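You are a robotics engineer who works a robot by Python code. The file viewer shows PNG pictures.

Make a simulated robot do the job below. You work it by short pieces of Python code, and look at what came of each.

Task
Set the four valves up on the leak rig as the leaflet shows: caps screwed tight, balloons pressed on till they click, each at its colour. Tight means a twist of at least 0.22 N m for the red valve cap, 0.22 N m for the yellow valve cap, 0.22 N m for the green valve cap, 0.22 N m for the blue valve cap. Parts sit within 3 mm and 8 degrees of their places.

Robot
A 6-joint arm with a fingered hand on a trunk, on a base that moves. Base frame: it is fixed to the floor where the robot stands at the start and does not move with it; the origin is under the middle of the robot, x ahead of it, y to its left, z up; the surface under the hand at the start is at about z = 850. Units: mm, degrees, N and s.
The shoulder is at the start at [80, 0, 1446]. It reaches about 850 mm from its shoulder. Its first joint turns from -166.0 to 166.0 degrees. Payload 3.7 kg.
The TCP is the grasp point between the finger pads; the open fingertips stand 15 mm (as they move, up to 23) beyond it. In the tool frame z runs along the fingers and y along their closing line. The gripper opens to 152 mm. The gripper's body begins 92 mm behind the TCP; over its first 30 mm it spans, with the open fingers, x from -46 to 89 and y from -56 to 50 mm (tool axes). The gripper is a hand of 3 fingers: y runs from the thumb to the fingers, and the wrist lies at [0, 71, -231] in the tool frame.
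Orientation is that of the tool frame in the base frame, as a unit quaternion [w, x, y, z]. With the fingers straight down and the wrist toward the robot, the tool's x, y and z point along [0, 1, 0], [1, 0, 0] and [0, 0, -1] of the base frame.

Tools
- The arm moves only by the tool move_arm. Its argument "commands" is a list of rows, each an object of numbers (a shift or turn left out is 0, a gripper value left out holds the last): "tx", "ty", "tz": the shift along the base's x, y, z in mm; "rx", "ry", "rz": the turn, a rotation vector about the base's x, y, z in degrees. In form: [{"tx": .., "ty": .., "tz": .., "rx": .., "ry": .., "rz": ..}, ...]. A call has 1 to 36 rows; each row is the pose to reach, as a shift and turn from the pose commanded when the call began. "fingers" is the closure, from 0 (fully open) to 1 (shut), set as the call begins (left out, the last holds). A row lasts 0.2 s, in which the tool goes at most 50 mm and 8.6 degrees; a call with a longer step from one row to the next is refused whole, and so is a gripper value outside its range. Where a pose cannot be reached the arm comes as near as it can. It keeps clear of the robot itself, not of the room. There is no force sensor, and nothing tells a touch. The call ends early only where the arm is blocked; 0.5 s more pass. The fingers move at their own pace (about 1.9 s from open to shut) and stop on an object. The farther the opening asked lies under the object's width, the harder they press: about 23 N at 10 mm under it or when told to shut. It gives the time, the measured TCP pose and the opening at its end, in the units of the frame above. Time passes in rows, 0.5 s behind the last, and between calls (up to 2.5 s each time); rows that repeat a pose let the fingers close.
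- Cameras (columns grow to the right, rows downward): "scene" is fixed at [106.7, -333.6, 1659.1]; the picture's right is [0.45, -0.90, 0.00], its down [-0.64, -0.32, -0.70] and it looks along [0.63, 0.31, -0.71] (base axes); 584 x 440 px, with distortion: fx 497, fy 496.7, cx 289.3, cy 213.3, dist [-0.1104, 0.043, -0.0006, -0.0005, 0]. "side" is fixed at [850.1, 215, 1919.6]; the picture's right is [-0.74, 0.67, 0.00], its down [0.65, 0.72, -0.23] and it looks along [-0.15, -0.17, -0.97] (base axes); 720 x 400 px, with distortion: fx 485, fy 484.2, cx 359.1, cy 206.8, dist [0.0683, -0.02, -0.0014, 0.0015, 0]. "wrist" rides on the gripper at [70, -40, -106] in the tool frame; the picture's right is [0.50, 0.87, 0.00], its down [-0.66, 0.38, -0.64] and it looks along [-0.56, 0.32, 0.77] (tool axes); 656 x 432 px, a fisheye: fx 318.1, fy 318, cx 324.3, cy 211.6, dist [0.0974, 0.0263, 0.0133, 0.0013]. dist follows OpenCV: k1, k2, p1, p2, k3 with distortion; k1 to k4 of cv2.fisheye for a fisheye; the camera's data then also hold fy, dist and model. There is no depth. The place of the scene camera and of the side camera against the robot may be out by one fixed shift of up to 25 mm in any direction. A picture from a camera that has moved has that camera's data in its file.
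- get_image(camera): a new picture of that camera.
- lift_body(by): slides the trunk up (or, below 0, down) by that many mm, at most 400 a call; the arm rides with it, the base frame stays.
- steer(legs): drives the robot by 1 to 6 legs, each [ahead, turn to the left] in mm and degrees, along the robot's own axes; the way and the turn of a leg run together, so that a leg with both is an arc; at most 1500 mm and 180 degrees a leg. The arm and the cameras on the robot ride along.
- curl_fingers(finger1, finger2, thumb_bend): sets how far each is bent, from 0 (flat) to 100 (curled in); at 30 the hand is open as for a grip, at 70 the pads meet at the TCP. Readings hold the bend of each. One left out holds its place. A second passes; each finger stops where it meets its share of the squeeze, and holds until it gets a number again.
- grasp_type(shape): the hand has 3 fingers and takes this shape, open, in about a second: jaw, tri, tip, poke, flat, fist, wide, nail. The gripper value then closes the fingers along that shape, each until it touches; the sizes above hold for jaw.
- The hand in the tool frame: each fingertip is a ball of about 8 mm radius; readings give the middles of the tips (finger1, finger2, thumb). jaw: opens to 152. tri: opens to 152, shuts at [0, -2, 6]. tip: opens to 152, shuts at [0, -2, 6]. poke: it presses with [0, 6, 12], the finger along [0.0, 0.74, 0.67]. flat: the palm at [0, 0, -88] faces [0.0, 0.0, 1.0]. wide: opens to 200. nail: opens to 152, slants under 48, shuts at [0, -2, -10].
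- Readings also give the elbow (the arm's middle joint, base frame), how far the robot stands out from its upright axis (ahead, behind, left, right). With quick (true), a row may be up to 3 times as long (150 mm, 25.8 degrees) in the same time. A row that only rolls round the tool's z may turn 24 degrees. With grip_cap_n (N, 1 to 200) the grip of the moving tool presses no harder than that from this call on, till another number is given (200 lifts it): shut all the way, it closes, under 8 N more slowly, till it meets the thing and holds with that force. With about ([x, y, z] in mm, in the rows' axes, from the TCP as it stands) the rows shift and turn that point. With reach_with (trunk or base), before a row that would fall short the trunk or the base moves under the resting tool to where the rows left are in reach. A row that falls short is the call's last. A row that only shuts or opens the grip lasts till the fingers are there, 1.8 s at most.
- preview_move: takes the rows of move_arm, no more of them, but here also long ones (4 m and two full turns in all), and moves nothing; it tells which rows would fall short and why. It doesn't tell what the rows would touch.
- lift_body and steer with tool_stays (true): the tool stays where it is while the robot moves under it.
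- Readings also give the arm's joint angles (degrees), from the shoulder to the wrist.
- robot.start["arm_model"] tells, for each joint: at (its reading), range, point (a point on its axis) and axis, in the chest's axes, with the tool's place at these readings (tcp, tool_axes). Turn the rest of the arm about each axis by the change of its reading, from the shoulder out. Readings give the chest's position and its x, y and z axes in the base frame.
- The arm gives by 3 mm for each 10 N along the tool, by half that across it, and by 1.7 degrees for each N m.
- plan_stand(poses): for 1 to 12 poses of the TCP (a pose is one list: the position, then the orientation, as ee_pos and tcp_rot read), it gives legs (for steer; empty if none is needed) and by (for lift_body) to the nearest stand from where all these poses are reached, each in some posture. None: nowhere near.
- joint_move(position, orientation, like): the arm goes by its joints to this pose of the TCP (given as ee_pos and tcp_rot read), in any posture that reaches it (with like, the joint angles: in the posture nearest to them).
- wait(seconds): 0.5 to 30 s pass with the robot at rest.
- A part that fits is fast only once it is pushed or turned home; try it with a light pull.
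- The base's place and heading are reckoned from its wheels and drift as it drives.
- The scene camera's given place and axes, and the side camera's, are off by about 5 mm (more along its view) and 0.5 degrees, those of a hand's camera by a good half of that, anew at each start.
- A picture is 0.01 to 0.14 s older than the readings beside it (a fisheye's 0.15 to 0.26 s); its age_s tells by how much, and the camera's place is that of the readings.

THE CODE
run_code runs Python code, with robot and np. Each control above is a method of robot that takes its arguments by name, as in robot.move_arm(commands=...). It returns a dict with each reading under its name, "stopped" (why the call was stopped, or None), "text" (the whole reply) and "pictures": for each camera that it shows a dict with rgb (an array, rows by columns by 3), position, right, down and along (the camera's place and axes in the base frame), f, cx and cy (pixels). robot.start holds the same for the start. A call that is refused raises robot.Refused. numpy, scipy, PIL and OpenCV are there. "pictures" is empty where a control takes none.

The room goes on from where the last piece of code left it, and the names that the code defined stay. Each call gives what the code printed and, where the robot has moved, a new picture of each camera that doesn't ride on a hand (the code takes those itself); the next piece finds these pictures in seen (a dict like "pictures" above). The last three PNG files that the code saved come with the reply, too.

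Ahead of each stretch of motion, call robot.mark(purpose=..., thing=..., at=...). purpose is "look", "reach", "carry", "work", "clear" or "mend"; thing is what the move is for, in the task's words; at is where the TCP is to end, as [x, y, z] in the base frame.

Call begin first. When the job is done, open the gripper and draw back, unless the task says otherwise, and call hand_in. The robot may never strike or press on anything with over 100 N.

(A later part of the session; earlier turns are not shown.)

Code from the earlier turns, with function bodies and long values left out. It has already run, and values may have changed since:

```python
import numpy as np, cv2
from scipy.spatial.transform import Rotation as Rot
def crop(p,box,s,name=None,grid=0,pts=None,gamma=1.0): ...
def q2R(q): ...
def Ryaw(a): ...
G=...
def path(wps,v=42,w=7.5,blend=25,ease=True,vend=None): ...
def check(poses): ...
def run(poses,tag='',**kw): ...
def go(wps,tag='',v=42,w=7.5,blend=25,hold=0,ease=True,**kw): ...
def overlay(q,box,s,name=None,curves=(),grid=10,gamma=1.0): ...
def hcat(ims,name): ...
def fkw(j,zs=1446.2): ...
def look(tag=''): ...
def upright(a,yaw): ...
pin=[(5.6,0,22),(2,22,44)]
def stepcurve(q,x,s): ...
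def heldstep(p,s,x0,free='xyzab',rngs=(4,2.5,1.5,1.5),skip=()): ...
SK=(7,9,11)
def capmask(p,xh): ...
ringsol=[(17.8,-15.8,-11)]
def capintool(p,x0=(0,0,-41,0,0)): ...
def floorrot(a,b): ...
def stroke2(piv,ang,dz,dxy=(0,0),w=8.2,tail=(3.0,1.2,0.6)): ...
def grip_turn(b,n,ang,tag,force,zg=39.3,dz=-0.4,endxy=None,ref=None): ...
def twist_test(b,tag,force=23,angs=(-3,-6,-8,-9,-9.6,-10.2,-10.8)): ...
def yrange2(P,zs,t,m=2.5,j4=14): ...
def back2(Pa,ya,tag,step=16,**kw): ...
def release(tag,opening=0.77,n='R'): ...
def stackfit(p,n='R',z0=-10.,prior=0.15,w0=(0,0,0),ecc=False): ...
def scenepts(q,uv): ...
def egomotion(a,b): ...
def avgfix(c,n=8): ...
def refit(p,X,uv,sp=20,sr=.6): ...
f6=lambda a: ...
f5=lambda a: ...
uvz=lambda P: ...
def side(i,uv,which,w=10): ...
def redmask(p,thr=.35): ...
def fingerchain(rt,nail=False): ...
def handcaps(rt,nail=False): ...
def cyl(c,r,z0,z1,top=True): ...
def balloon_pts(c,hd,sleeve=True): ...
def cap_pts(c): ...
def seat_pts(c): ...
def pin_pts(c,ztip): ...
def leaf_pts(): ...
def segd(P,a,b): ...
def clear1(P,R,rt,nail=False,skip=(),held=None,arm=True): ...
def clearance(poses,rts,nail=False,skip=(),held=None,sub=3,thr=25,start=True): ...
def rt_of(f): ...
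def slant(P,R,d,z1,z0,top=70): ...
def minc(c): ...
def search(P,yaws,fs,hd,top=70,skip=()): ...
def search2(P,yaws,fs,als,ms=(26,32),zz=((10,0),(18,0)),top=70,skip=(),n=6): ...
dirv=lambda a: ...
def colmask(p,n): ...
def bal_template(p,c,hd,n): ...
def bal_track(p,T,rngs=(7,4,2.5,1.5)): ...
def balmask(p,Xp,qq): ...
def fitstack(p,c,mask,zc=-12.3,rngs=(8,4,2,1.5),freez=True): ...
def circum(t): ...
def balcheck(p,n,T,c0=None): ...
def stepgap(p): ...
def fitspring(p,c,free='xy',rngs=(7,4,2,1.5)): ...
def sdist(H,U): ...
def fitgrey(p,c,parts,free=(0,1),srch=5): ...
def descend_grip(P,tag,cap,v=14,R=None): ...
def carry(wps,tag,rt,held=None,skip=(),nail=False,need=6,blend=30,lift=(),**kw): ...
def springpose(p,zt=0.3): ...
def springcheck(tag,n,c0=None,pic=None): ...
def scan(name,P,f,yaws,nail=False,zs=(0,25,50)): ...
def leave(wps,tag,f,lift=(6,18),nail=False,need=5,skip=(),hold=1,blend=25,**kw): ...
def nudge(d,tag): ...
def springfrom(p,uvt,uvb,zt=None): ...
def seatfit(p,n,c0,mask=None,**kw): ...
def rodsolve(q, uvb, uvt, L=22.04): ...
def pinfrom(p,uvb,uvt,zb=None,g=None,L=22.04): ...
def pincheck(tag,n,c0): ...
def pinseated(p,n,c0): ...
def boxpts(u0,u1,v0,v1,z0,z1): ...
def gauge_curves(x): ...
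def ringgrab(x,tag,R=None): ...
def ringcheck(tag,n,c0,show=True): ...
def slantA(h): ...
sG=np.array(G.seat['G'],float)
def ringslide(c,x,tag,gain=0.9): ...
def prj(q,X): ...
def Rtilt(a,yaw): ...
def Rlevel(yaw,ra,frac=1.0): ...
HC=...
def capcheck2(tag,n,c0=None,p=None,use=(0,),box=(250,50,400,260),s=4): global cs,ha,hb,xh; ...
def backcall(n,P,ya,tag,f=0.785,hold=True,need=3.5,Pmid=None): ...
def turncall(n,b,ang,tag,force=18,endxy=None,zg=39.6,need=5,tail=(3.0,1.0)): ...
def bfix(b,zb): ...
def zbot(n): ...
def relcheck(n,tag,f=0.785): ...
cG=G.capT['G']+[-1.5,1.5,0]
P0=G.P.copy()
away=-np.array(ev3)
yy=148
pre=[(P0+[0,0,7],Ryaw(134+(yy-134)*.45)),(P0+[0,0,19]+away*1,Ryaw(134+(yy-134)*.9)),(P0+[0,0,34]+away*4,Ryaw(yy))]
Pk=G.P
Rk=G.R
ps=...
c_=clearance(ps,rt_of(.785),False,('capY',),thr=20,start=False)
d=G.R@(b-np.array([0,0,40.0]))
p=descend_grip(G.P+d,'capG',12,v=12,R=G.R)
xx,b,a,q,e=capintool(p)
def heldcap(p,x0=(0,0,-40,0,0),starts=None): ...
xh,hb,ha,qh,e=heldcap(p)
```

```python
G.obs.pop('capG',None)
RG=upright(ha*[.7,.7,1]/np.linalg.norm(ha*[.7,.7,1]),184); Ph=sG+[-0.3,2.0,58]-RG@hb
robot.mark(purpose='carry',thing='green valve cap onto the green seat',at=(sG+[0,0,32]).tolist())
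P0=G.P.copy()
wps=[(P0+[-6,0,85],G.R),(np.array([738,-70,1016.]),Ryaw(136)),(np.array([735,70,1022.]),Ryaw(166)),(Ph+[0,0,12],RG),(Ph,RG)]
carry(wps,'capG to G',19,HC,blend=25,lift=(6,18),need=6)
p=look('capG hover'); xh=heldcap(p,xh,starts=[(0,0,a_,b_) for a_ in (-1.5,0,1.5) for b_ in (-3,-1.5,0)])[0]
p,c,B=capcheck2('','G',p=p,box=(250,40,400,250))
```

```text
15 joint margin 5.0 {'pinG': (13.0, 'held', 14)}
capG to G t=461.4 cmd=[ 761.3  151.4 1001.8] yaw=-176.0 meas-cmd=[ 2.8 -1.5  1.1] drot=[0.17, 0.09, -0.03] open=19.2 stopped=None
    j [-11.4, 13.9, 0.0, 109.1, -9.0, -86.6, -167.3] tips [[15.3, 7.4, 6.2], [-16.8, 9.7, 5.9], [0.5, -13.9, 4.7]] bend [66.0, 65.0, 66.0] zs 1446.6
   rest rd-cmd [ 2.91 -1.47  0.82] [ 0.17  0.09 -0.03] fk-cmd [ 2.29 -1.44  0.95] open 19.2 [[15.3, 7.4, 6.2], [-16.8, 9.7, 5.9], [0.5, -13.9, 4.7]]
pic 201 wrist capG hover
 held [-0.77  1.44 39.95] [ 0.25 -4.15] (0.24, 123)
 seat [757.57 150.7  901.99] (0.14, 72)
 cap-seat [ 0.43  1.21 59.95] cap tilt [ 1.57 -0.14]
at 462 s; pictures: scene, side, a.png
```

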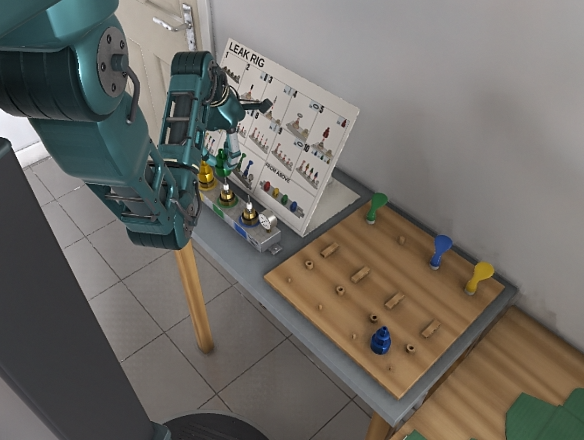

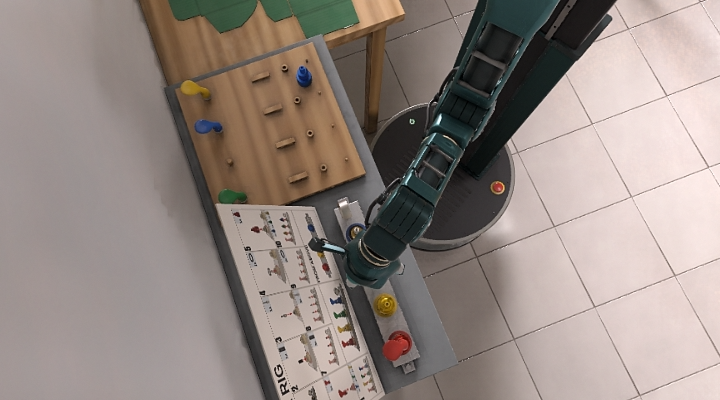

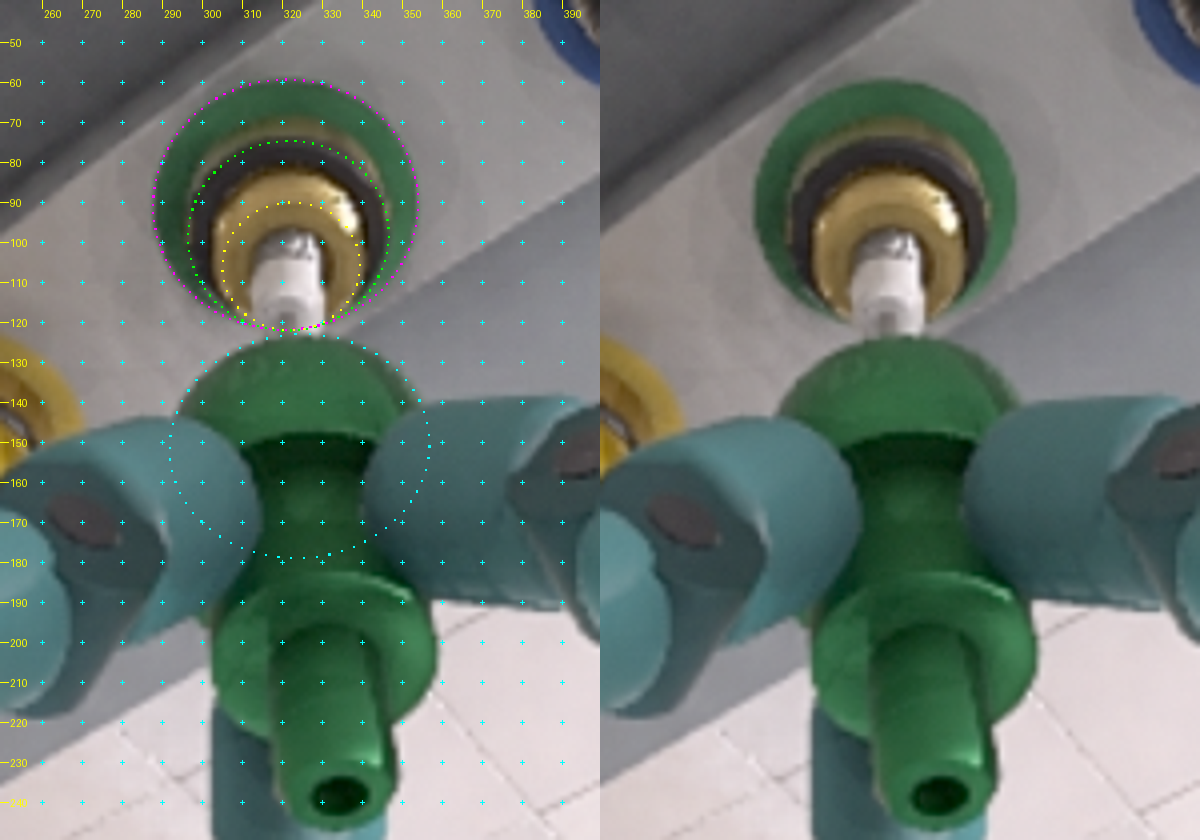

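```python
RG=upright(ha,184); tgt=c+[0.7,-0.4,14]; P1=tgt-RG@hb
print(check([(P1,RG)]),clearance([(P1,RG),(P1-[0,0,24],RG)],19,False,('seatG','pinG','sprG'),thr=20,start=False))
go([(np.r_[P1[:2],G.P[2]-8],RG),(P1,RG)],'capG above',v=14,blend=8)
p,c,B=capcheck2('capG above','G',box=(250,70,400,260))
```

```text
[6.] {}
capG above t=463.4 cmd=[762.6 149.7 955.7] yaw=-176.0 meas-cmd=[ 0.5 -1.2  1. ] drot=[-0.2, -0.03, -0.18] open=19.6 stopped=None
    j [-10.9, 12.1, 0.0, 101.2, -8.7, -78.4, -166.3] tips [[14.2, 8.1, 5.4], [-16.8, 9.7, 5.9], [0.5, -13.9, 4.7]] bend [66.0, 64.0, 66.0] zs 1447.0
   rest rd-cmd [ 0.55 -1.15  0.68] [-0.2  -0.03 -0.18] fk-cmd [ 1.43 -1.07  0.83] open 19.6 [[14.2, 8.1, 5.4], [-16.8, 9.7, 5.9], [0.5, -13.9, 4.7]]
pic 202 wrist capG above
 held [-0.39  1.32 39.45] [ 0.91 -3.95] (0.22, 130)
 seat [758.55 151.26 903.8 ] (0.11, 63)
 cap-seat [-0.1  -1.34 12.68] cap tilt [-0.15 -0.67]
at 464 s; pictures: scene, side, a.png
```

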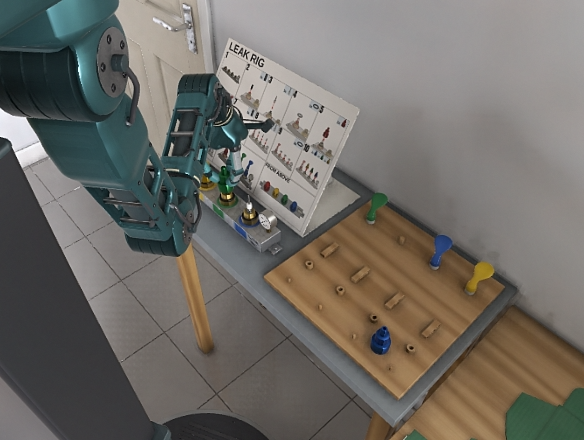

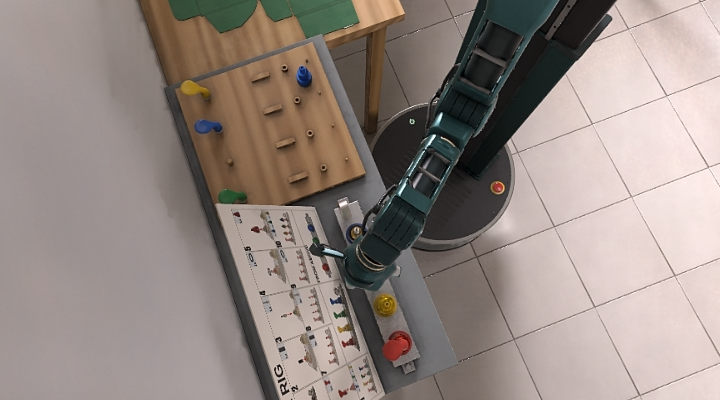

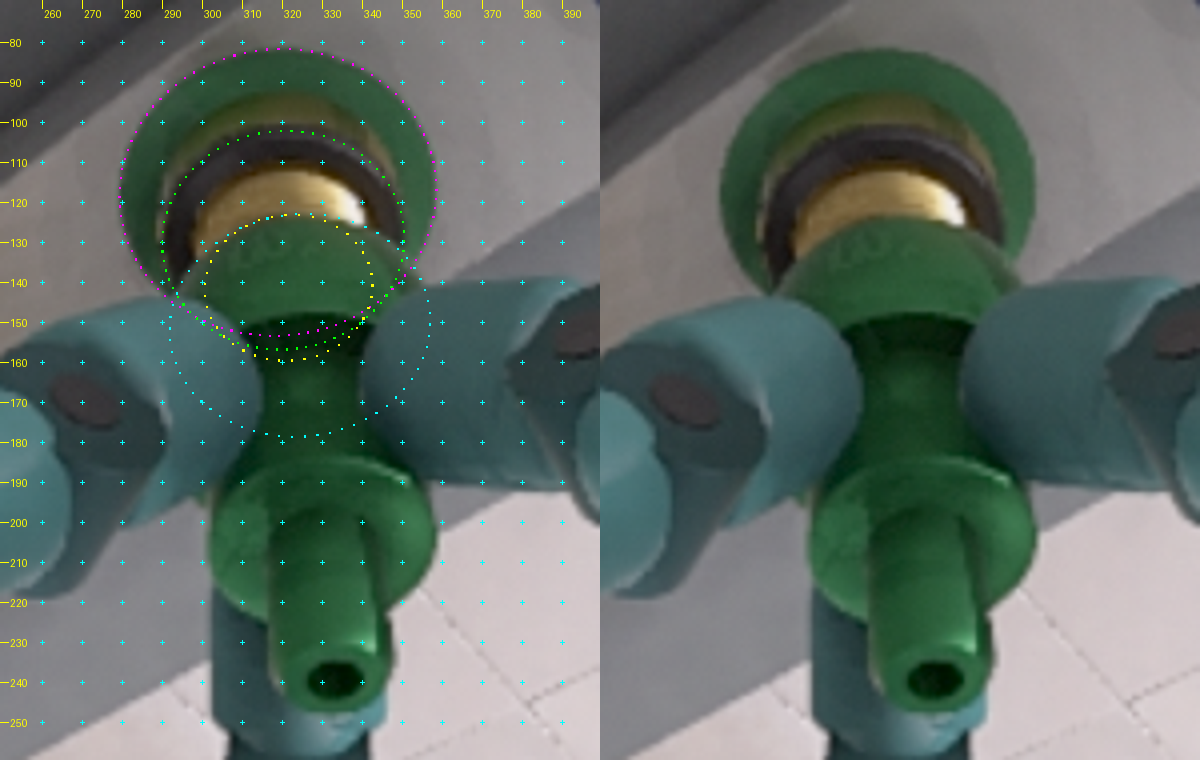

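```python
d=c+[0,0,2]-B; d[:2]*=.85
run([(G.P+d*[.8,.8,.25],G.R),(G.P+d*[1,1,.6],G.R),(G.P+d*[1,1,.88],G.R),(G.P+d,G.R)],'capG low')
p,c,B=capcheck2('capG low','G',box=(250,70,400,260))
if np.hypot(*(B-c)[:2])<1.3 and abs((B-c)[2]-2)<1.6:
    d=c+[0,0,-6.8]-B
    run([(G.P+d*[.85,.85,.05],G.R),(G.P+d*[1,1,.3],G.R),(G.P+d*[1,1,.6],G.R),(G.P+d*[1,1,.85],G.R),(G.P+d,G.R)],'capG on')
    p,c,B=capcheck2('capG on','G',box=(250,70,400,260))
```

```text
capG low t=465.2 cmd=[762.7 150.8 945. ] yaw=-176.0 meas-cmd=[ 0.8 -0.9 -0.7] drot=[-0.44, 0.04, -0.17] open=19.6 stopped=None
    j [-11.1, 11.9, 0.0, 98.9, -8.9, -76.0, -165.7] tips [[14.2, 8.1, 5.4], [-16.8, 9.7, 5.9], [0.5, -13.9, 4.7]] bend [66.0, 64.0, 66.0] zs 1447.0
   rest rd-cmd [ 0.86 -0.99 -0.54] [-0.19 -0.03 -0.02] fk-cmd [ 2.57 -0.4   0.93] open 19.6 [[14.2, 8.1, 5.4], [-16.8, 9.7, 5.9], [0.5, -13.9, 4.7]]
pic 203 wrist capG low
 held [-0.42  1.39 39.34] [ 0.81 -3.8 ] (0.21, 125)
 seat [757.78 150.22 904.07] (0.14, 60)
 cap-seat [0.69 0.86 1.84] cap tilt [-0.3  -0.58]
capG on t=467.2 cmd=[762.  149.9 936.4] yaw=-176.0 meas-cmd=[ 1.8 -2.2  0.5] drot=[-0.19, -0.03, -0.02] open=19.8 stopped=None
    j [-10.9, 11.4, 0.0, 97.9, -8.8, -74.4, -165.6] tips [[15.3, 7.5, 4.5], [-16.8, 9.7, 5.9], [0.5, -13.9, 4.7]] bend [66.0, 64.0, 66.0] zs 1447.0
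   rest rd-cmd [ 1.75 -2.23  0.5 ] [-0.19 -0.03 -0.02] fk-cmd [ 1.98 -0.71  0.93] open 19.9 [[15.3, 7.5, 4.5], [-16.8, 9.7, 5.9], [0.5, -13.9, 4.7]]
pic 204 wrist capG on
 held [-0.47  1.32 40.03] [ 0.67 -4.25] (0.25, 126)
 seat [757.46 150.89 903.81] (0.11, 52)
 cap-seat [ 0.34 -0.61 -7.23] cap tilt [ 0.14 -0.41]
at 468 s; pictures: scene, side, a.png
```

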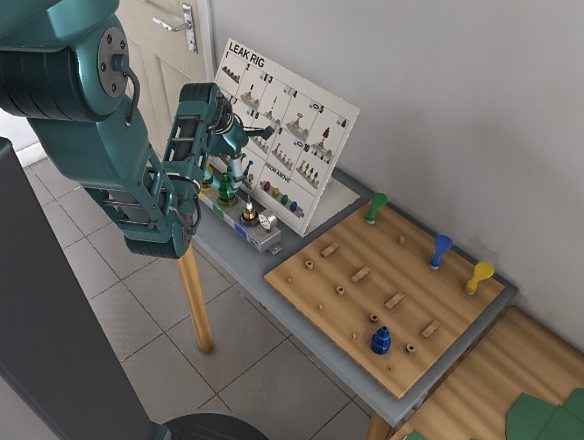

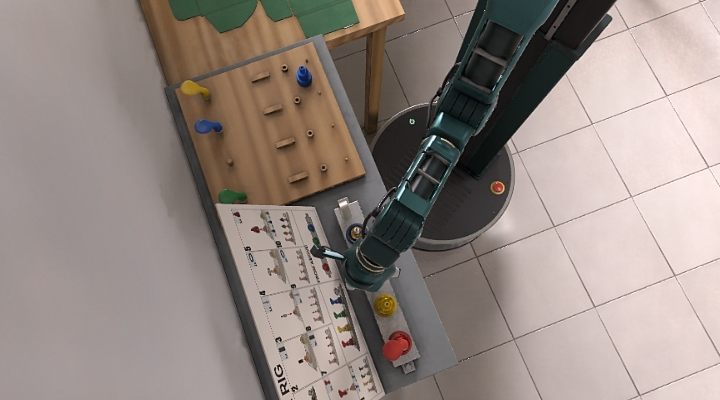

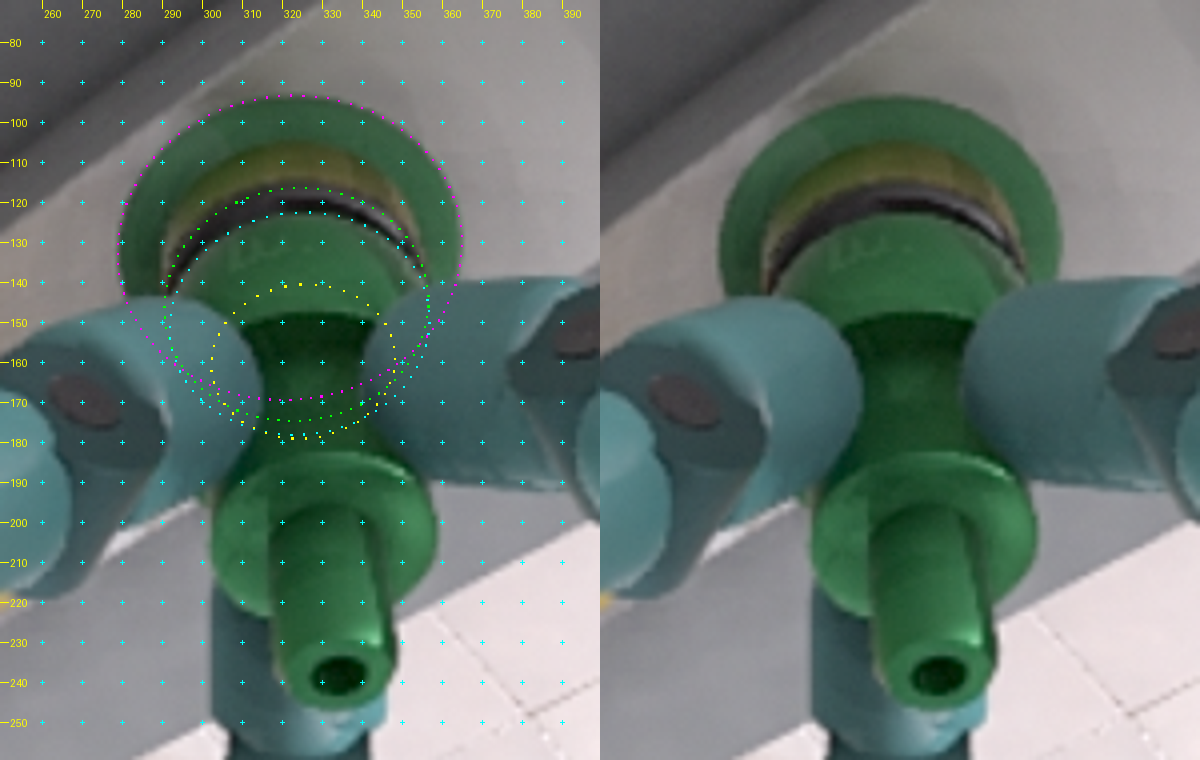

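```python
robot.mark(purpose='work',thing='screw the green valve cap tight',at=(G.P+[0,0,-3]).tolist())
P0=G.P.copy(); pre=[(P0+[-0.2,0.3,-1.4],G.R),(P0+[-0.3,0.5,-2.4],G.R)]
G.P=pre[-1][0]; piv=G.P+G.R@hb
for ang in (84,80,76,72,68):
    ps=pre+stroke2(piv,-ang,-0.5,(0.3,0.5),tail=(3.0,))
    if check(ps).min()>=3: break
G.P=P0
c_=clearance(ps,19,False,('seatG','pinG','sprG'),thr=20); print(ang,c_,check(ps).min()); assert minc(c_)>6
run(ps,'G turn1'); p=look('G turn1'); r_=heldcap(p,xh,starts=[(0,0,0,0),(0,0,0,-1.5)]); print(r_[1],np.degrees(r_[2][:2]),r_[4])
cs_=seatfit(p,'G',c,mask=capmask(p,r_[0]),use=(0,),extra=pin+ringsol); print(G.P+G.R@r_[1]-cs_)
G.turned['G']=ang; G.zseat['G']=904.4
hcat([crop(p,(200,60,450,400),3,gamma=.7)],'a.png')
```

```text
84 {} 6.0
G turn1 t=470.8 cmd=[757.9 147.  933.5] yaw=100.0 meas-cmd=[ 1.1 -2.3  2.6] drot=[0.1, -0.1, 0.1] open=19.9 stopped=None
    j [-16.3, 21.0, 0.0, 83.4, -37.2, -109.4, -87.2] tips [[14.3, 7.7, 4.7], [-16.8, 9.7, 5.9], [0.5, -13.9, 4.7]] bend [66.0, 64.0, 66.0] zs 1446.7
   rest rd-cmd [ 1.1  -2.32  2.6 ] [ 0.1 -0.1  0.1] fk-cmd [ 2.63 -0.61  2.78] open 19.9 [[14.3, 7.7, 4.7], [-16.8, 9.7, 5.9], [0.5, -13.9, 4.7]]
pic 205 wrist G turn1
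[-0.75  1.46 40.67] [ 1.25 -4.72] (0.21, 122)
 seat [758.16 151.83 901.7 ] (0.12, 51)
[-0.11 -0.31 -8.65]
at 471 s; pictures: scene, side, a.png
```

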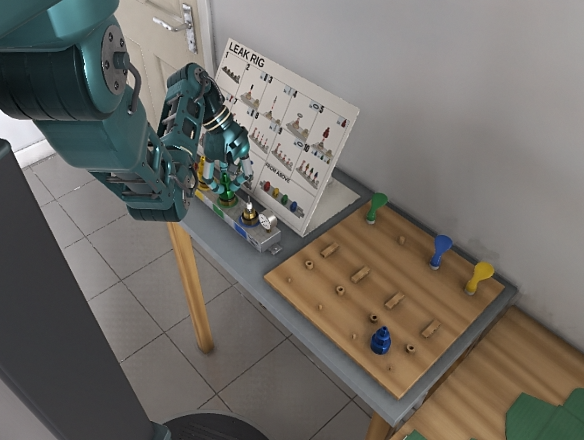

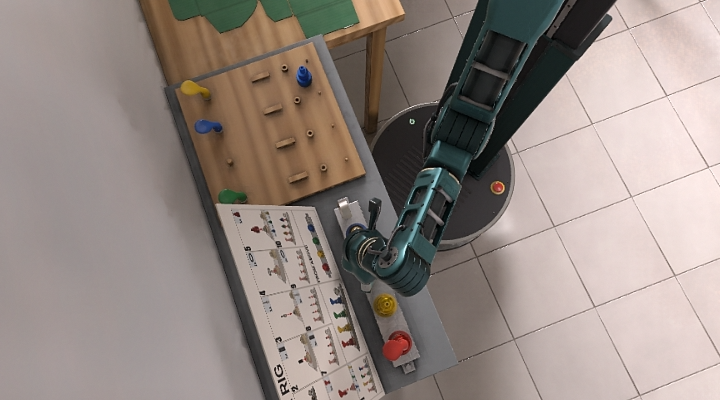

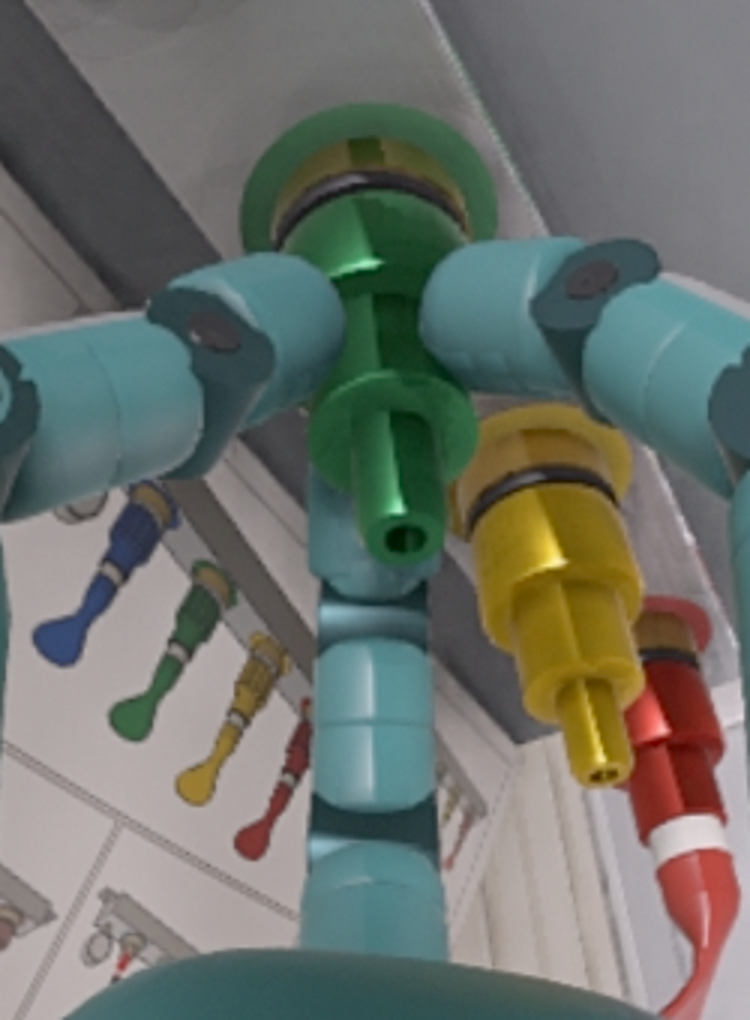

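```python
for k in (2,3,4):
    z=935.4-G.turned['G']/360*1.5+0.3
    p,b=backcall('G',(757.7,150.2,z),186,'G%d'%k,Pmid=(758.0,150.9,z)); b=bfix(b,zbot('G')); print('   b',b)
    assert np.hypot(*b[:2])<2.6
    p,b3=turncall('G',b,-85,'G%d'%k,endxy=(758.2,151.2))
hcat([crop(p,(200,60,450,400),3,gamma=.7)],'a.png')
```

```text
G2 back t=474.0 cmd=[757.7 150.2 935.4] yaw=-174.0 meas-cmd=[ 1.4 -1.7  0.5] drot=[-0.32, -0.02, 0.08] open=33.1 stopped=None
    j [-11.8, 7.9, 0.0, 101.3, -9.3, -70.3, -166.8] tips [[21.3, 12.7, 5.8], [-21.5, 11.6, 6.0], [-0.3, -23.8, 5.2]] bend [61.0, 61.0, 61.0] zs 1447.4
pic 206 wrist G2 back
   cap in tool [ 0.38 -0.99 38.66] (0.28, 174) cap at [758.7 149.9 896.7] {}
   b [-0.51 -0.5  40.12]
G2 t=477.8 cmd=[757.6 151.6 934.8] yaw=101.0 meas-cmd=[ 1.4 -1.1  0.6] drot=[0.09, 0.24, 0.02] open=19.8 stopped=None
    j [-18.9, 22.0, 0.0, 80.8, -40.9, -109.8, -86.5] tips [[15.1, 8.7, 6.1], [-16.0, 9.8, 6.3], [0.5, -18.5, 6.6]] bend [65.0, 65.0, 65.0] zs 1447.4
pic 207 wrist G2
   turned 169 cap in tool [-0.14 -0.92 38.24] (0.3, 126) seat [760.09 152.24 905.95] depth -9.88 band [-18.05, -9.1, 8.95] {}
G3 back t=480.4 cmd=[757.7 150.2 935. ] yaw=-174.0 meas-cmd=[ 2.6 -0.9  0. ] drot=[-0.16, -0.01, 0.0] open=33.7 stopped=None
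    j [-11.6, 7.9, 0.0, 101.2, -9.1, -70.2, -166.9] tips [[22.2, 13.0, 6.4], [-21.5, 12.7, 5.8], [-0.5, -25.7, 6.0]] bend [61.0, 61.0, 61.0] zs 1447.4
pic 208 wrist G3 back
   cap in tool [ 0.04  0.29 38.84] (0.3, 171) cap at [757.4 150.1 896.2] {}
   b [-0.59  0.65 39.86]
G3 t=484.1 cmd=[757.7 150.4 934.4] yaw=101.0 meas-cmd=[ 0.9 -0.2  0.8] drot=[0.68, 0.07, -0.09] open=18.6 stopped=None
    j [-18.6, 21.7, 0.0, 81.2, -40.5, -109.6, -86.4] tips [[16.1, 9.1, 5.9], [-15.9, 8.8, 5.6], [0.0, -17.1, 5.3]] bend [65.0, 64.0, 65.0] zs 1447.4
pic 209 wrist G3
   turned 254 cap in tool [ 0.13 -0.08 38.56] (0.36, 119) seat [759.3  151.93 905.57] depth -10.21 band [-17.95, -9.7, 8.25] {}
G4 back t=486.6 cmd=[757.7 150.2 934.6] yaw=-174.0 meas-cmd=[ 1.8 -1.9  0.7] drot=[-0.16, -0.01, 0.32] open=34.2 stopped=None
    j [-11.6, 7.8, 0.0, 101.2, -9.0, -70.0, -166.9] tips [[21.3, 11.9, 5.8], [-21.7, 12.5, 6.5], [-0.2, -25.1, 6.4]] bend [61.0, 61.0, 61.0] zs 1447.4
pic 210 wrist G4 back
   cap in tool [-0.31 -0.5  38.61] (0.32, 175) cap at [758.2 150.6 896. ] {}
   b [-1.32  0.07 40.25]
G4 t=489.9 cmd=[756.9 150.9 934.1] yaw=101.0 meas-cmd=[2.7 0.7 1.3] drot=[0.1, 0.13, -0.33] open=18.0 stopped=None
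    j [-19.0, 21.9, 0.0, 80.8, -40.8, -109.9, -86.2] tips [[14.9, 9.4, 5.6], [-15.9, 8.6, 7.1], [0.3, -18.1, 6.3]] bend [65.0, 65.0, 65.0] zs 1445.3
pic 211 wrist G4
   turned 339 cap in tool [ 0.55 -1.83 38.45] (0.35, 123) seat [758.66 151.17 905.83] depth -10.65 band [-18.05, -9.9, 8.15] {}
at 490 s; pictures: scene, side, a.png
```

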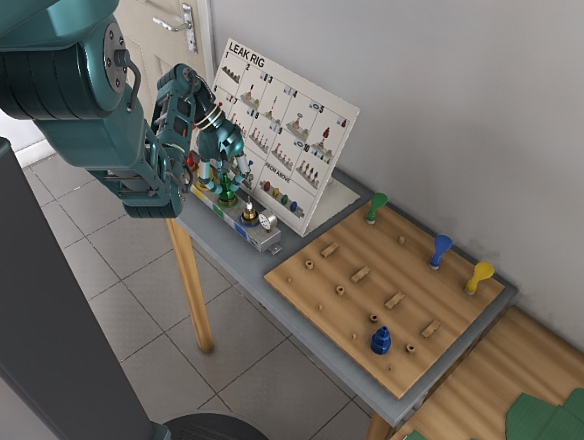

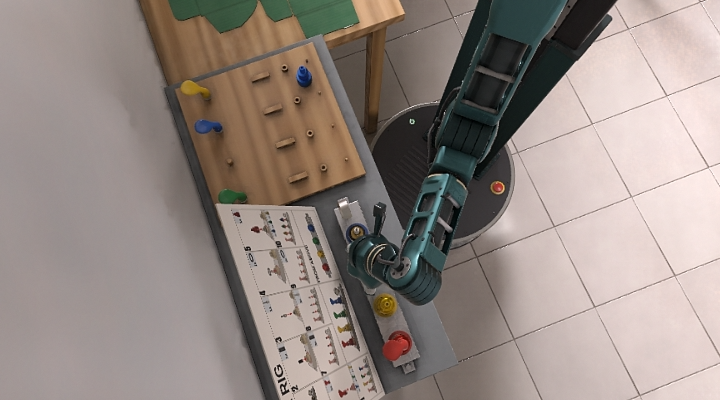

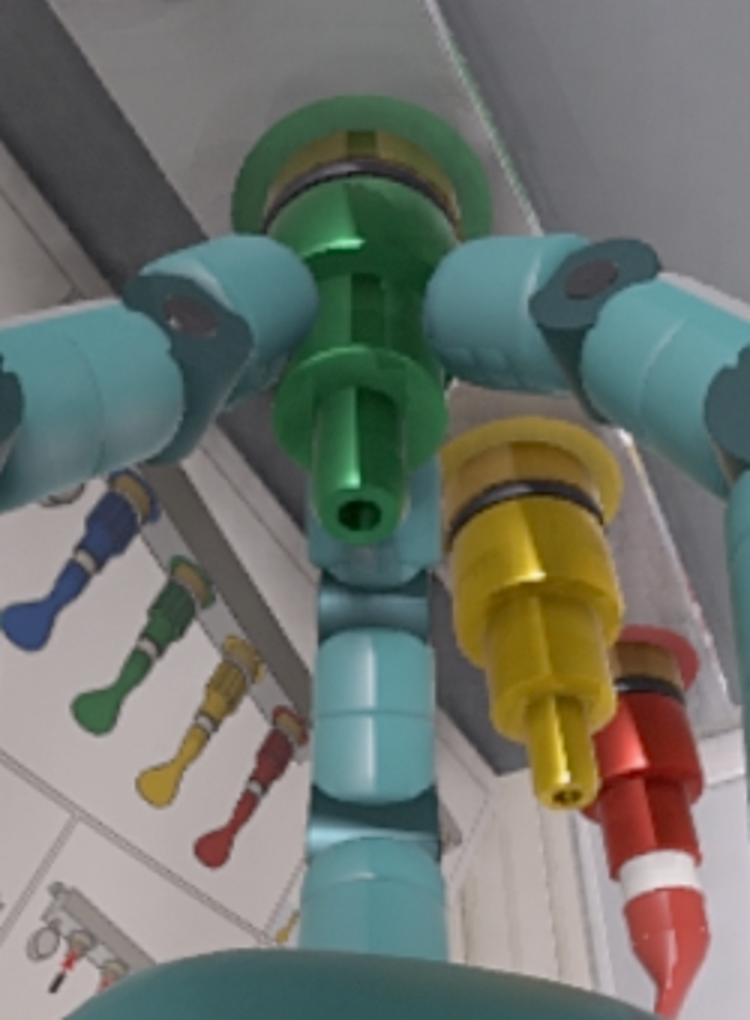

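```python
hold=True
for k in (5,6,7,8):
    z=935.7-G.turned['G']/360*1.5+0.3
    p,b=backcall('G',(757.7,150.2,z),186,'G%d'%k,Pmid=(758.0,150.7,z),hold=hold); b=(b+bfix(b,zbot('G')))/2; print('   b',b)
    assert np.hypot(*b[:2])<2.6
    p,b3=turncall('G',b,-85,'G%d'%k,force=18 if k<7 else 23,endxy=(758.6,151.2),tail=(3.0,1.0) if k<7 else (3.0,1.2,.6))
    if k>=7:
        u,p=relcheck('G','G%d'%k); hold=False
        if u<-0.65: break
hcat([crop(p,(200,60,450,400),3,gamma=.7)],'a.png')
```

```text
G5 back t=492.6 cmd=[757.7 150.2 934.6] yaw=-174.0 meas-cmd=[ 1.4 -1.8  0. ] drot=[-0.33, 0.14, 0.0] open=33.5 stopped=None
    j [-11.7, 7.9, 0.0, 101.1, -9.2, -70.1, -166.8] tips [[22.1, 13.4, 6.4], [-20.5, 12.3, 5.4], [0.0, -24.8, 5.9]] bend [61.0, 61.0, 61.0] zs 1445.4
pic 212 wrist G5 back
   cap in tool [ 0.35 -0.26 38.81] (0.28, 170) cap at [758.  149.9 895.8] {}
   b [-0.03 -0.04 39.44]
G5 t=495.9 cmd=[758.6 151.2 934. ] yaw=101.0 meas-cmd=[ 1.3 -0.8  1.3] drot=[0.34, 0.03, 0.14] open=17.5 stopped=None
    j [-18.8, 22.0, 0.0, 80.5, -40.7, -109.5, -86.4] tips [[14.9, 9.2, 6.2], [-16.5, 8.5, 7.4], [0.5, -18.1, 5.8]] bend [65.0, 65.0, 65.0] zs 1447.1
pic 213 wrist G5
   turned 424 cap in tool [ 1.04 -1.34 38.67] (0.4, 132) seat [759.58 151.28 905.84] depth -10.88 band [-18.25, -10.35, 7.9] {}
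G6 back t=498.4 cmd=[757.7 150.2 934.2] yaw=-174.0 meas-cmd=[ 2.5 -1.1 -0. ] drot=[-0.32, -0.02, -0.09] open=33.9 stopped=None
    j [-11.8, 7.9, 0.0, 100.9, -9.5, -70.0, -166.5] tips [[22.7, 12.3, 5.9], [-21.0, 11.2, 6.3], [0.5, -24.8, 6.0]] bend [61.0, 61.0, 61.0] zs 1446.7
pic 214 wrist G6 back
   cap in tool [-0.2  -0.59 38.47] (0.34, 169) cap at [758.3 150.5 895.8] {}
   b [-0.65 -0.34 39.2 ]
G6 t=501.6 cmd=[757.9 151.4 933.7] yaw=101.0 meas-cmd=[ 1.2 -0.6  0.4] drot=[0.34, 0.03, -0.22] open=18.4 stopped=None
    j [-18.8, 21.8, 0.0, 80.8, -40.7, -109.5, -86.1] tips [[14.6, 8.8, 6.1], [-15.8, 9.4, 7.4], [0.3, -17.4, 5.8]] bend [65.0, 65.0, 65.0] zs 1446.6
pic 215 wrist G6
   turned 509 cap in tool [ 0.18 -0.82 39.16] (0.36, 128) seat [759.11 151.18 904.97] depth -10.85 band [-17.9, -10.45, 7.45] {}
G7 back t=504.1 cmd=[757.7 150.2 933.9] yaw=-174.0 meas-cmd=[ 2.  -1.5  0.8] drot=[-0.32, -0.02, 0.32] open=33.1 stopped=None
    j [-11.6, 7.8, 0.0, 101.1, -9.1, -69.9, -167.0] tips [[22.3, 12.0, 6.0], [-20.1, 11.9, 5.3], [-0.1, -24.9, 5.6]] bend [61.0, 61.0, 61.0] zs 1445.6
pic 216 wrist G7 back
   cap in tool [-0.94 -0.72 38.8 ] (0.35, 172) cap at [758.3 151.2 895.1] {}
   b [-1.51 -0.41 39.72]
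G7 t=507.6 cmd=[757.  151.3 933.3] yaw=101.0 meas-cmd=[ 0.9 -0.9  1. ] drot=[0.47, -0.07, 0.36] open=19.2 stopped=None
    j [-18.9, 21.6, 0.0, 81.0, -40.7, -109.3, -86.5] tips [[13.9, 8.3, 6.3], [-15.7, 8.9, 6.9], [0.0, -18.0, 5.6]] bend [66.0, 65.0, 64.0] zs 1446.8
pic 217 wrist G7
   turned 594 cap in tool [-0.72 -1.21 38.71] (0.37, 126) seat [759.09 151.59 905.3 ] depth -11.1 band [-18.1, -10.9, 7.2] {}
pic 218 wrist G7 held
G7 release t=508.9 cmd=[757.  151.3 933.3] yaw=101.0 meas-cmd=[ 0.8 -1.8 -0.3] drot=[0.23, 0.02, -0.22] open=33.5 stopped=None
    j [-18.9, 21.7, 0.0, 80.6, -40.8, -109.4, -86.0] tips [[22.5, 13.5, 5.8], [-21.3, 13.2, 5.9], [-0.3, -25.3, 5.2]] bend [61.0, 61.0, 62.0] zs 1446.9
pic 219 wrist G7 released
   UNWIND (array([ 0.56, -1.32, -1.21, -0.1 , -0.09, -0.66]), [243, 283], 0.16) reading [-0.24  0.09 -0.58] depth -11.23 band [-18.2, -10.95, 7.25]
at 509 s; pictures: scene, side, a.png
```

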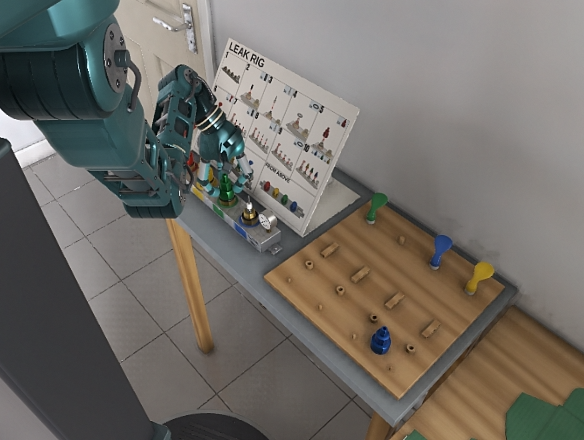

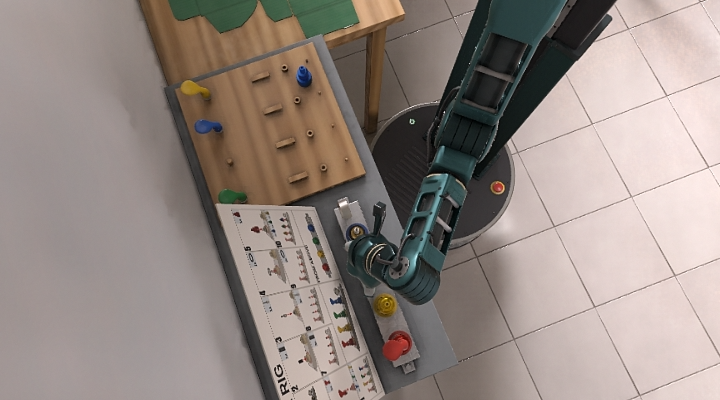

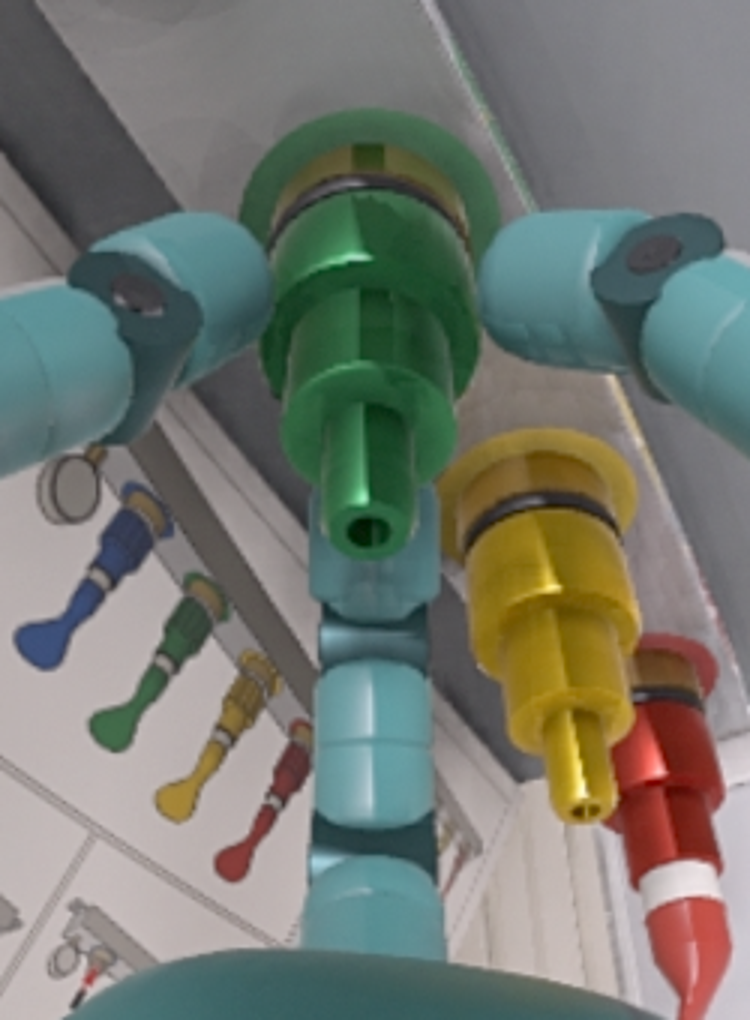

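```python
def rdof(pp): return pp['rd']
for a_,b_ in ((75,76),(80,81),(85,86),(193,194),(197,198),(218,219)):
    pa,pb=G.pics[a_],G.pics[b_]; ra_,rb_=pa['rd'],pb['rd']
    rr=np.degrees(Rot.from_matrix(q2R(rb_['tcp_rot'])@q2R(ra_['tcp_rot']).T).as_rotvec())
    Fa,Fb=[fkw(r_['joint angles'],r_['chest position'][2]) for r_ in (ra_,rb_)]
    fr=np.degrees(Rot.from_matrix(Fb[1]@Fa[1].T).as_rotvec())
    ca=np.degrees(Rot.from_matrix(np.array([pb[k] for k in ('right','down','along')]).T@np.array([pa[k] for k in ('right','down','along')])).as_rotvec())
    eg=egomotion(a_,b_)[0]
    print(pb['tag'],'cam',eg[3:],eg[:3],'| reading',rr,np.array(rb_['ee_pos'])-ra_['ee_pos'],'| fk',fr,Fb[0]-Fa[0])
```

```text
R released cam [-0.42 -0.03  0.06] [-1.   -1.32  0.82] | reading [-0.47  0.02  0.11] [-1.8 -2.1 -1.3] | fk [-0.48  0.05  0.01] [-0.7  -1.11 -0.9 ]
turn9 released cam [-0.45 -0.21 -0.51] [ 0.53  1.82 -1.05] | reading [-0.2  -0.16 -0.22] [-0.7  0.2 -2. ] | fk [-0.17 -0.19 -0.08] [-0.78 -0.71 -1.27]
turn10 released cam [-0.2  -0.19 -0.8 ] [1.39 0.86 1.44] | reading [-0.11 -0.03 -0.25] [ 2.  -0.1  0.5] | fk [-0.05 -0.09  0.01] [1.25 0.5  3.29]
Y11 released cam [-0.29 -0.32 -0.04] [ 1.31  0.63 -0.02] | reading [-0.17 -0.19  0.04] [-1.1  2.1 -0.6] | fk [-0.23 -0.37  0.11] [0.73 0.48 0.15]
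Y12 released cam [-0.45 -0.17 -1.18] [ 1.13  0.55 -1.28] | reading [-0.23 -0.34  0.26] [-0.2  0.  -1.9] | fk [-0.22 -0.22  0.18] [ 0.21  0.59 -1.01]
G7 released cam [-0.1  -0.09 -0.66] [ 0.56 -1.32 -1.21] | reading [-0.24  0.09 -0.58] [-0.1 -0.9 -1.3] | fk [-0.18 -0.01 -0.47] [ 0.08 -0.55 -0.78]
at 509 s; pictures: none, as the robot has not moved
```

```python
def windup(a_,b_):
    ra_,rb_=G.pics[a_]['rd'],G.pics[b_]['rd']; Fa,Fb=[fkw(r_['joint angles'],r_['chest position'][2]) for r_ in (ra_,rb_)]
    w=egomotion(a_,b_)[0][5]-np.degrees(Rot.from_matrix(Fb[1]@Fa[1].T).as_rotvec())[2]; print('   WIND-UP %.2f deg = %.2f Nm'%(-w,-w/1.7)); return -w
for k in (8,9):
    z=935.7-G.turned['G']/360*1.5+0.3
    p,b=backcall('G',(758.0,150.5,z),186,'G%d'%k,Pmid=(758.0,150.9,z),hold=False); b=(b+bfix(b,zbot('G')))/2; print('   b',b)
    assert np.hypot(*b[:2])<2.6
    p,b3=turncall('G',b,-85,'G%d'%k,force=23,endxy=(758.6,151.2),tail=(3.0,1.2,.6))
    u,p=relcheck('G','G%d'%k)
    if windup(p['id']-1,p['id'])>0.7: break
hcat([crop(p,(200,60,450,400),3,gamma=.7)],'a.png')
```

```text
G8 back t=510.4 cmd=[758.  150.5 933.5] yaw=-174.0 meas-cmd=[ 0.3 -0.9 -0.5] drot=[-0.26, 0.23, 0.0] open=33.5 stopped=None
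    j [-11.8, 8.0, 0.0, 100.7, -9.3, -69.9, -166.5] tips [[20.3, 12.6, 5.9], [-21.3, 13.2, 5.9], [-0.3, -25.3, 5.2]] bend [61.0, 61.0, 62.0] zs 1446.9
pic 220 wrist G8 back
   cap in tool [ 0.84 -0.92 38.21] (0.38, 168) cap at [759.  149.8 895.3] {}
   b [ 0.45 -0.7  38.86]
G8 t=513.8 cmd=[758.9 152.  933. ] yaw=101.0 meas-cmd=[ 0.6 -1.3  0.4] drot=[0.45, 0.16, 0.14] open=17.0 stopped=None
    j [-18.7, 22.1, 0.0, 80.1, -40.6, -109.2, -86.3] tips [[14.7, 8.7, 7.0], [-16.3, 9.2, 5.1], [-0.3, -18.0, 5.4]] bend [65.0, 64.0, 66.0] zs 1446.7
pic 221 wrist G8
   turned 679 cap in tool [-0.05 -0.28 39.2 ] (0.32, 119) seat [760.22 152.97 905.03] depth -11.67 band [-18.05, -11.25, 6.8] {}
pic 222 wrist G8 held
G8 release t=515.0 cmd=[758.9 152.  933. ] yaw=101.0 meas-cmd=[ 2.3  0.2 -0.4] drot=[-0.01, 0.11, 0.02] open=33.6 stopped=None
    j [-19.0, 22.3, 0.0, 79.4, -40.8, -109.0, -85.7] tips [[21.6, 13.0, 6.7], [-22.1, 12.7, 6.3], [0.2, -25.0, 6.7]] bend [61.0, 61.0, 61.0] zs 1446.3
pic 223 wrist G8 released
   UNWIND (array([ 2.18,  1.01, -2.35, -0.19, -0.14, -1.05]), [237, 227], 0.25) reading [-0.46 -0.04 -0.11] depth -11.98 band [-18.05, -11.45, 6.6]
   WIND-UP 0.98 deg = 0.57 Nm
at 515 s; pictures: scene, side, a.png
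```

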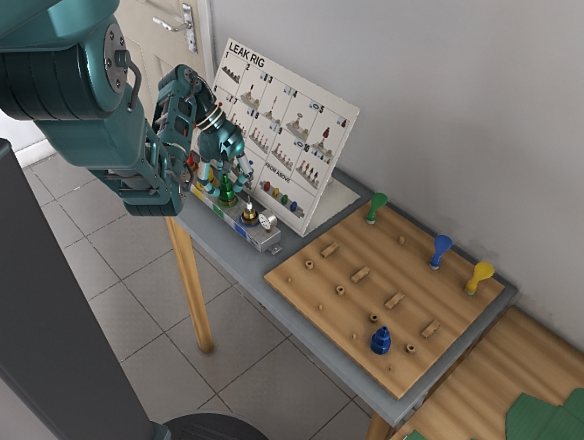

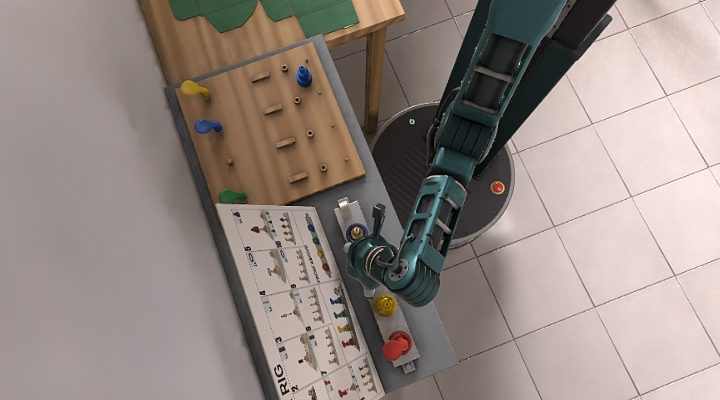

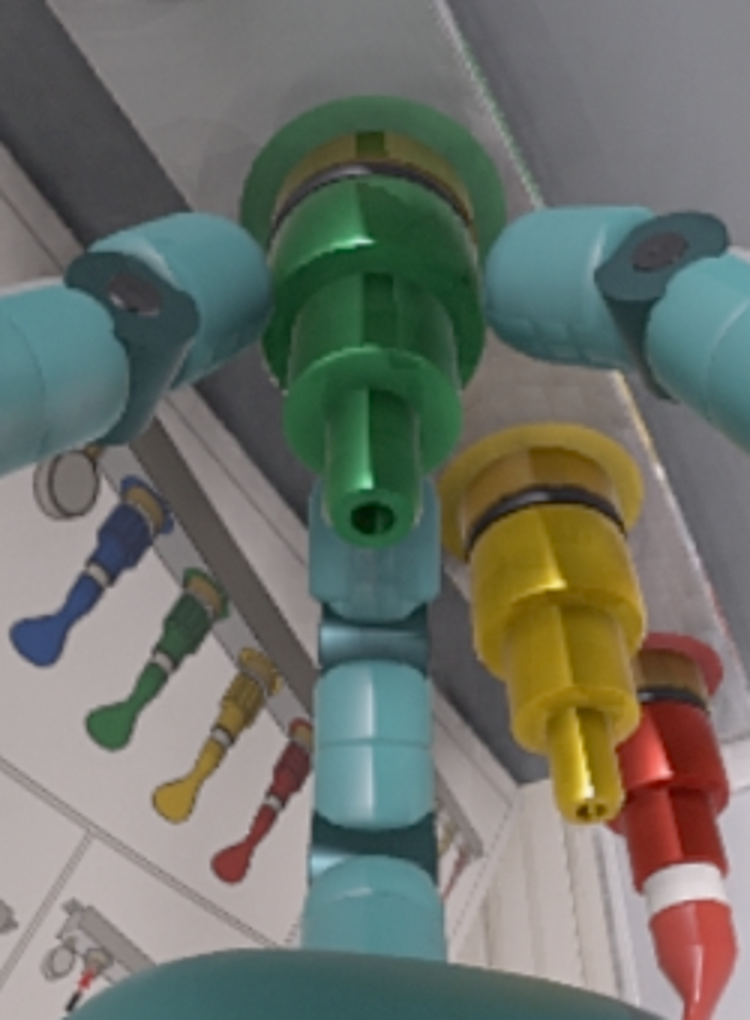

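```python
G.obs['capG']=cap_pts(np.array([758.4,150.6,892.3])); G.obs.pop('pinG',None); G.obs.pop('sprG',None)
cB=G.capT['B']+[-1.8,1.5,0]; P0=G.P.copy()
robot.mark(purpose='reach',thing='blue valve cap',at=[cB[0],cB[1],898.5])
wps=[(P0+[0,0,58],Ryaw(103)),(np.array([670,-20,1000.]),Ryaw(103)),(np.r_[cB[:2]+[4,14],968],Ryaw(96)),(np.r_[cB[:2],944],Ryaw(96)),(np.r_[cB[:2],922],Ryaw(96))]
Pk=G.P; pre=[(P0+[0,0,7],G.R),(P0+[0,0,20],G.R)]; G.P=pre[-1][0]; ps=pre+path(wps,blend=18); G.P=Pk
c_=clearance(ps,rt_of(.785),False,('capG',),thr=20,start=False); print(len(ps),c_,check(ps).min(),clearance(ps[1:],rt_of(.785),False,(),thr=20,start=False)); print(np.round([q_[0] for q_ in ps]).tolist()); assert minc(c_)>5 and check(ps).min()>3
run(ps,'to capB')
p=look('over capB'); xx,b,a,q,e=capintool(p,x0=(0,0,-64,0,0)); print('cap in tool',b,e,G.P+G.R@b)
hcat([overlay(q,(250,40,400,240),4,None,[stepcurve(q,xx,G.cap)],gamma=.7)],'a.png')
```

```text
17 {'capB': (7.8, 'th3', 15)} -2.0 {'capB': (7.8, 'th3', 14), 'capG': (8.0, 'th3', 0)}
[[759.0, 152.0, 940.0], [759.0, 152.0, 953.0], [759.0, 152.0, 973.0], [746.0, 128.0, 992.0], [728.0, 93.0, 994.0], [710.0, 58.0, 996.0], [692.0, 23.0, 998.0], [674.0, -12.0, 999.0], [659.0, -49.0, 996.0], [645.0, -86.0, 991.0], [631.0, -122.0, 987.0], [618.0, -159.0, 982.0], [604.0, -196.0, 977.0], [590.0, -232.0, 972.0], [577.0, -267.0, 962.0], [574.0, -279.0, 936.0], [574.0, -279.0, 922.0]]
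Traceback (most recent call last):
  File "code251", line 6, in <module>
    c_=clearance(ps,rt_of(.785),False,('capG',),thr=20,start=False); print(len(ps),c_,check(ps).min(),clearance(ps[1:],rt_of(.785),False,(),thr=20,start=False)); print(np.round([q_[0] for q_ in ps]).tolist()); assert minc(c_)>5 and check(ps).min()>3
                                                                                                                                                                                                                         ^^^^^^^^^^^^^^^^^^^^^^^^^^^^^^^^
AssertionError
at 515 s; pictures: none, as the robot has not moved
```

```python
print(check(ps))
for ya,yb in ((112,118),(118,120),(122,125)):
    wps=[(P0+[0,0,58],Ryaw(ya)),(np.array([680,-20,995.]),Ryaw(yb)),(np.r_[cB[:2]+[4,14],968],Ryaw(98)),(np.r_[cB[:2],944],Ryaw(96)),(np.r_[cB[:2],922],Ryaw(96))]
    Pk,Rk=G.P,G.R; pre=[(P0+[0,0,7],Ryaw(102)),(P0+[0,0,20],Ryaw(105))]; G.P,G.R=pre[-1]; ps=pre+path(wps,blend=18); G.P,G.R=Pk,Rk
    print(ya,yb,len(ps),check(ps),clearance(ps,rt_of(.785),False,('capG',),thr=20,start=False))
```

```text
[ 4.  2. -0. -2. -2. -1.  1.  3.  7. 11. 16. 20. 24. 27. 24. 24. 25.]
112 118 17 [ 5.  4.  3.  3.  4.  6.  9. 12. 15. 18. 21. 23. 25. 24. 22. 24. 25.] {'capB': (7.8, 'th3', 15)}
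118 120 18 [ 5.  4.  5.  6.  6.  7.  9. 11. 14. 16. 19. 22. 23. 25. 23. 22. 24. 25.] {'capB': (7.8, 'th3', 16)}
122 125 18 [ 5.  4.  5.  7.  8.  9. 10. 12. 15. 18. 20. 21. 23. 25. 23. 22. 24. 25.] {'capB': (7.8, 'th3', 16)}
at 515 s; pictures: none, as the robot has not moved
```

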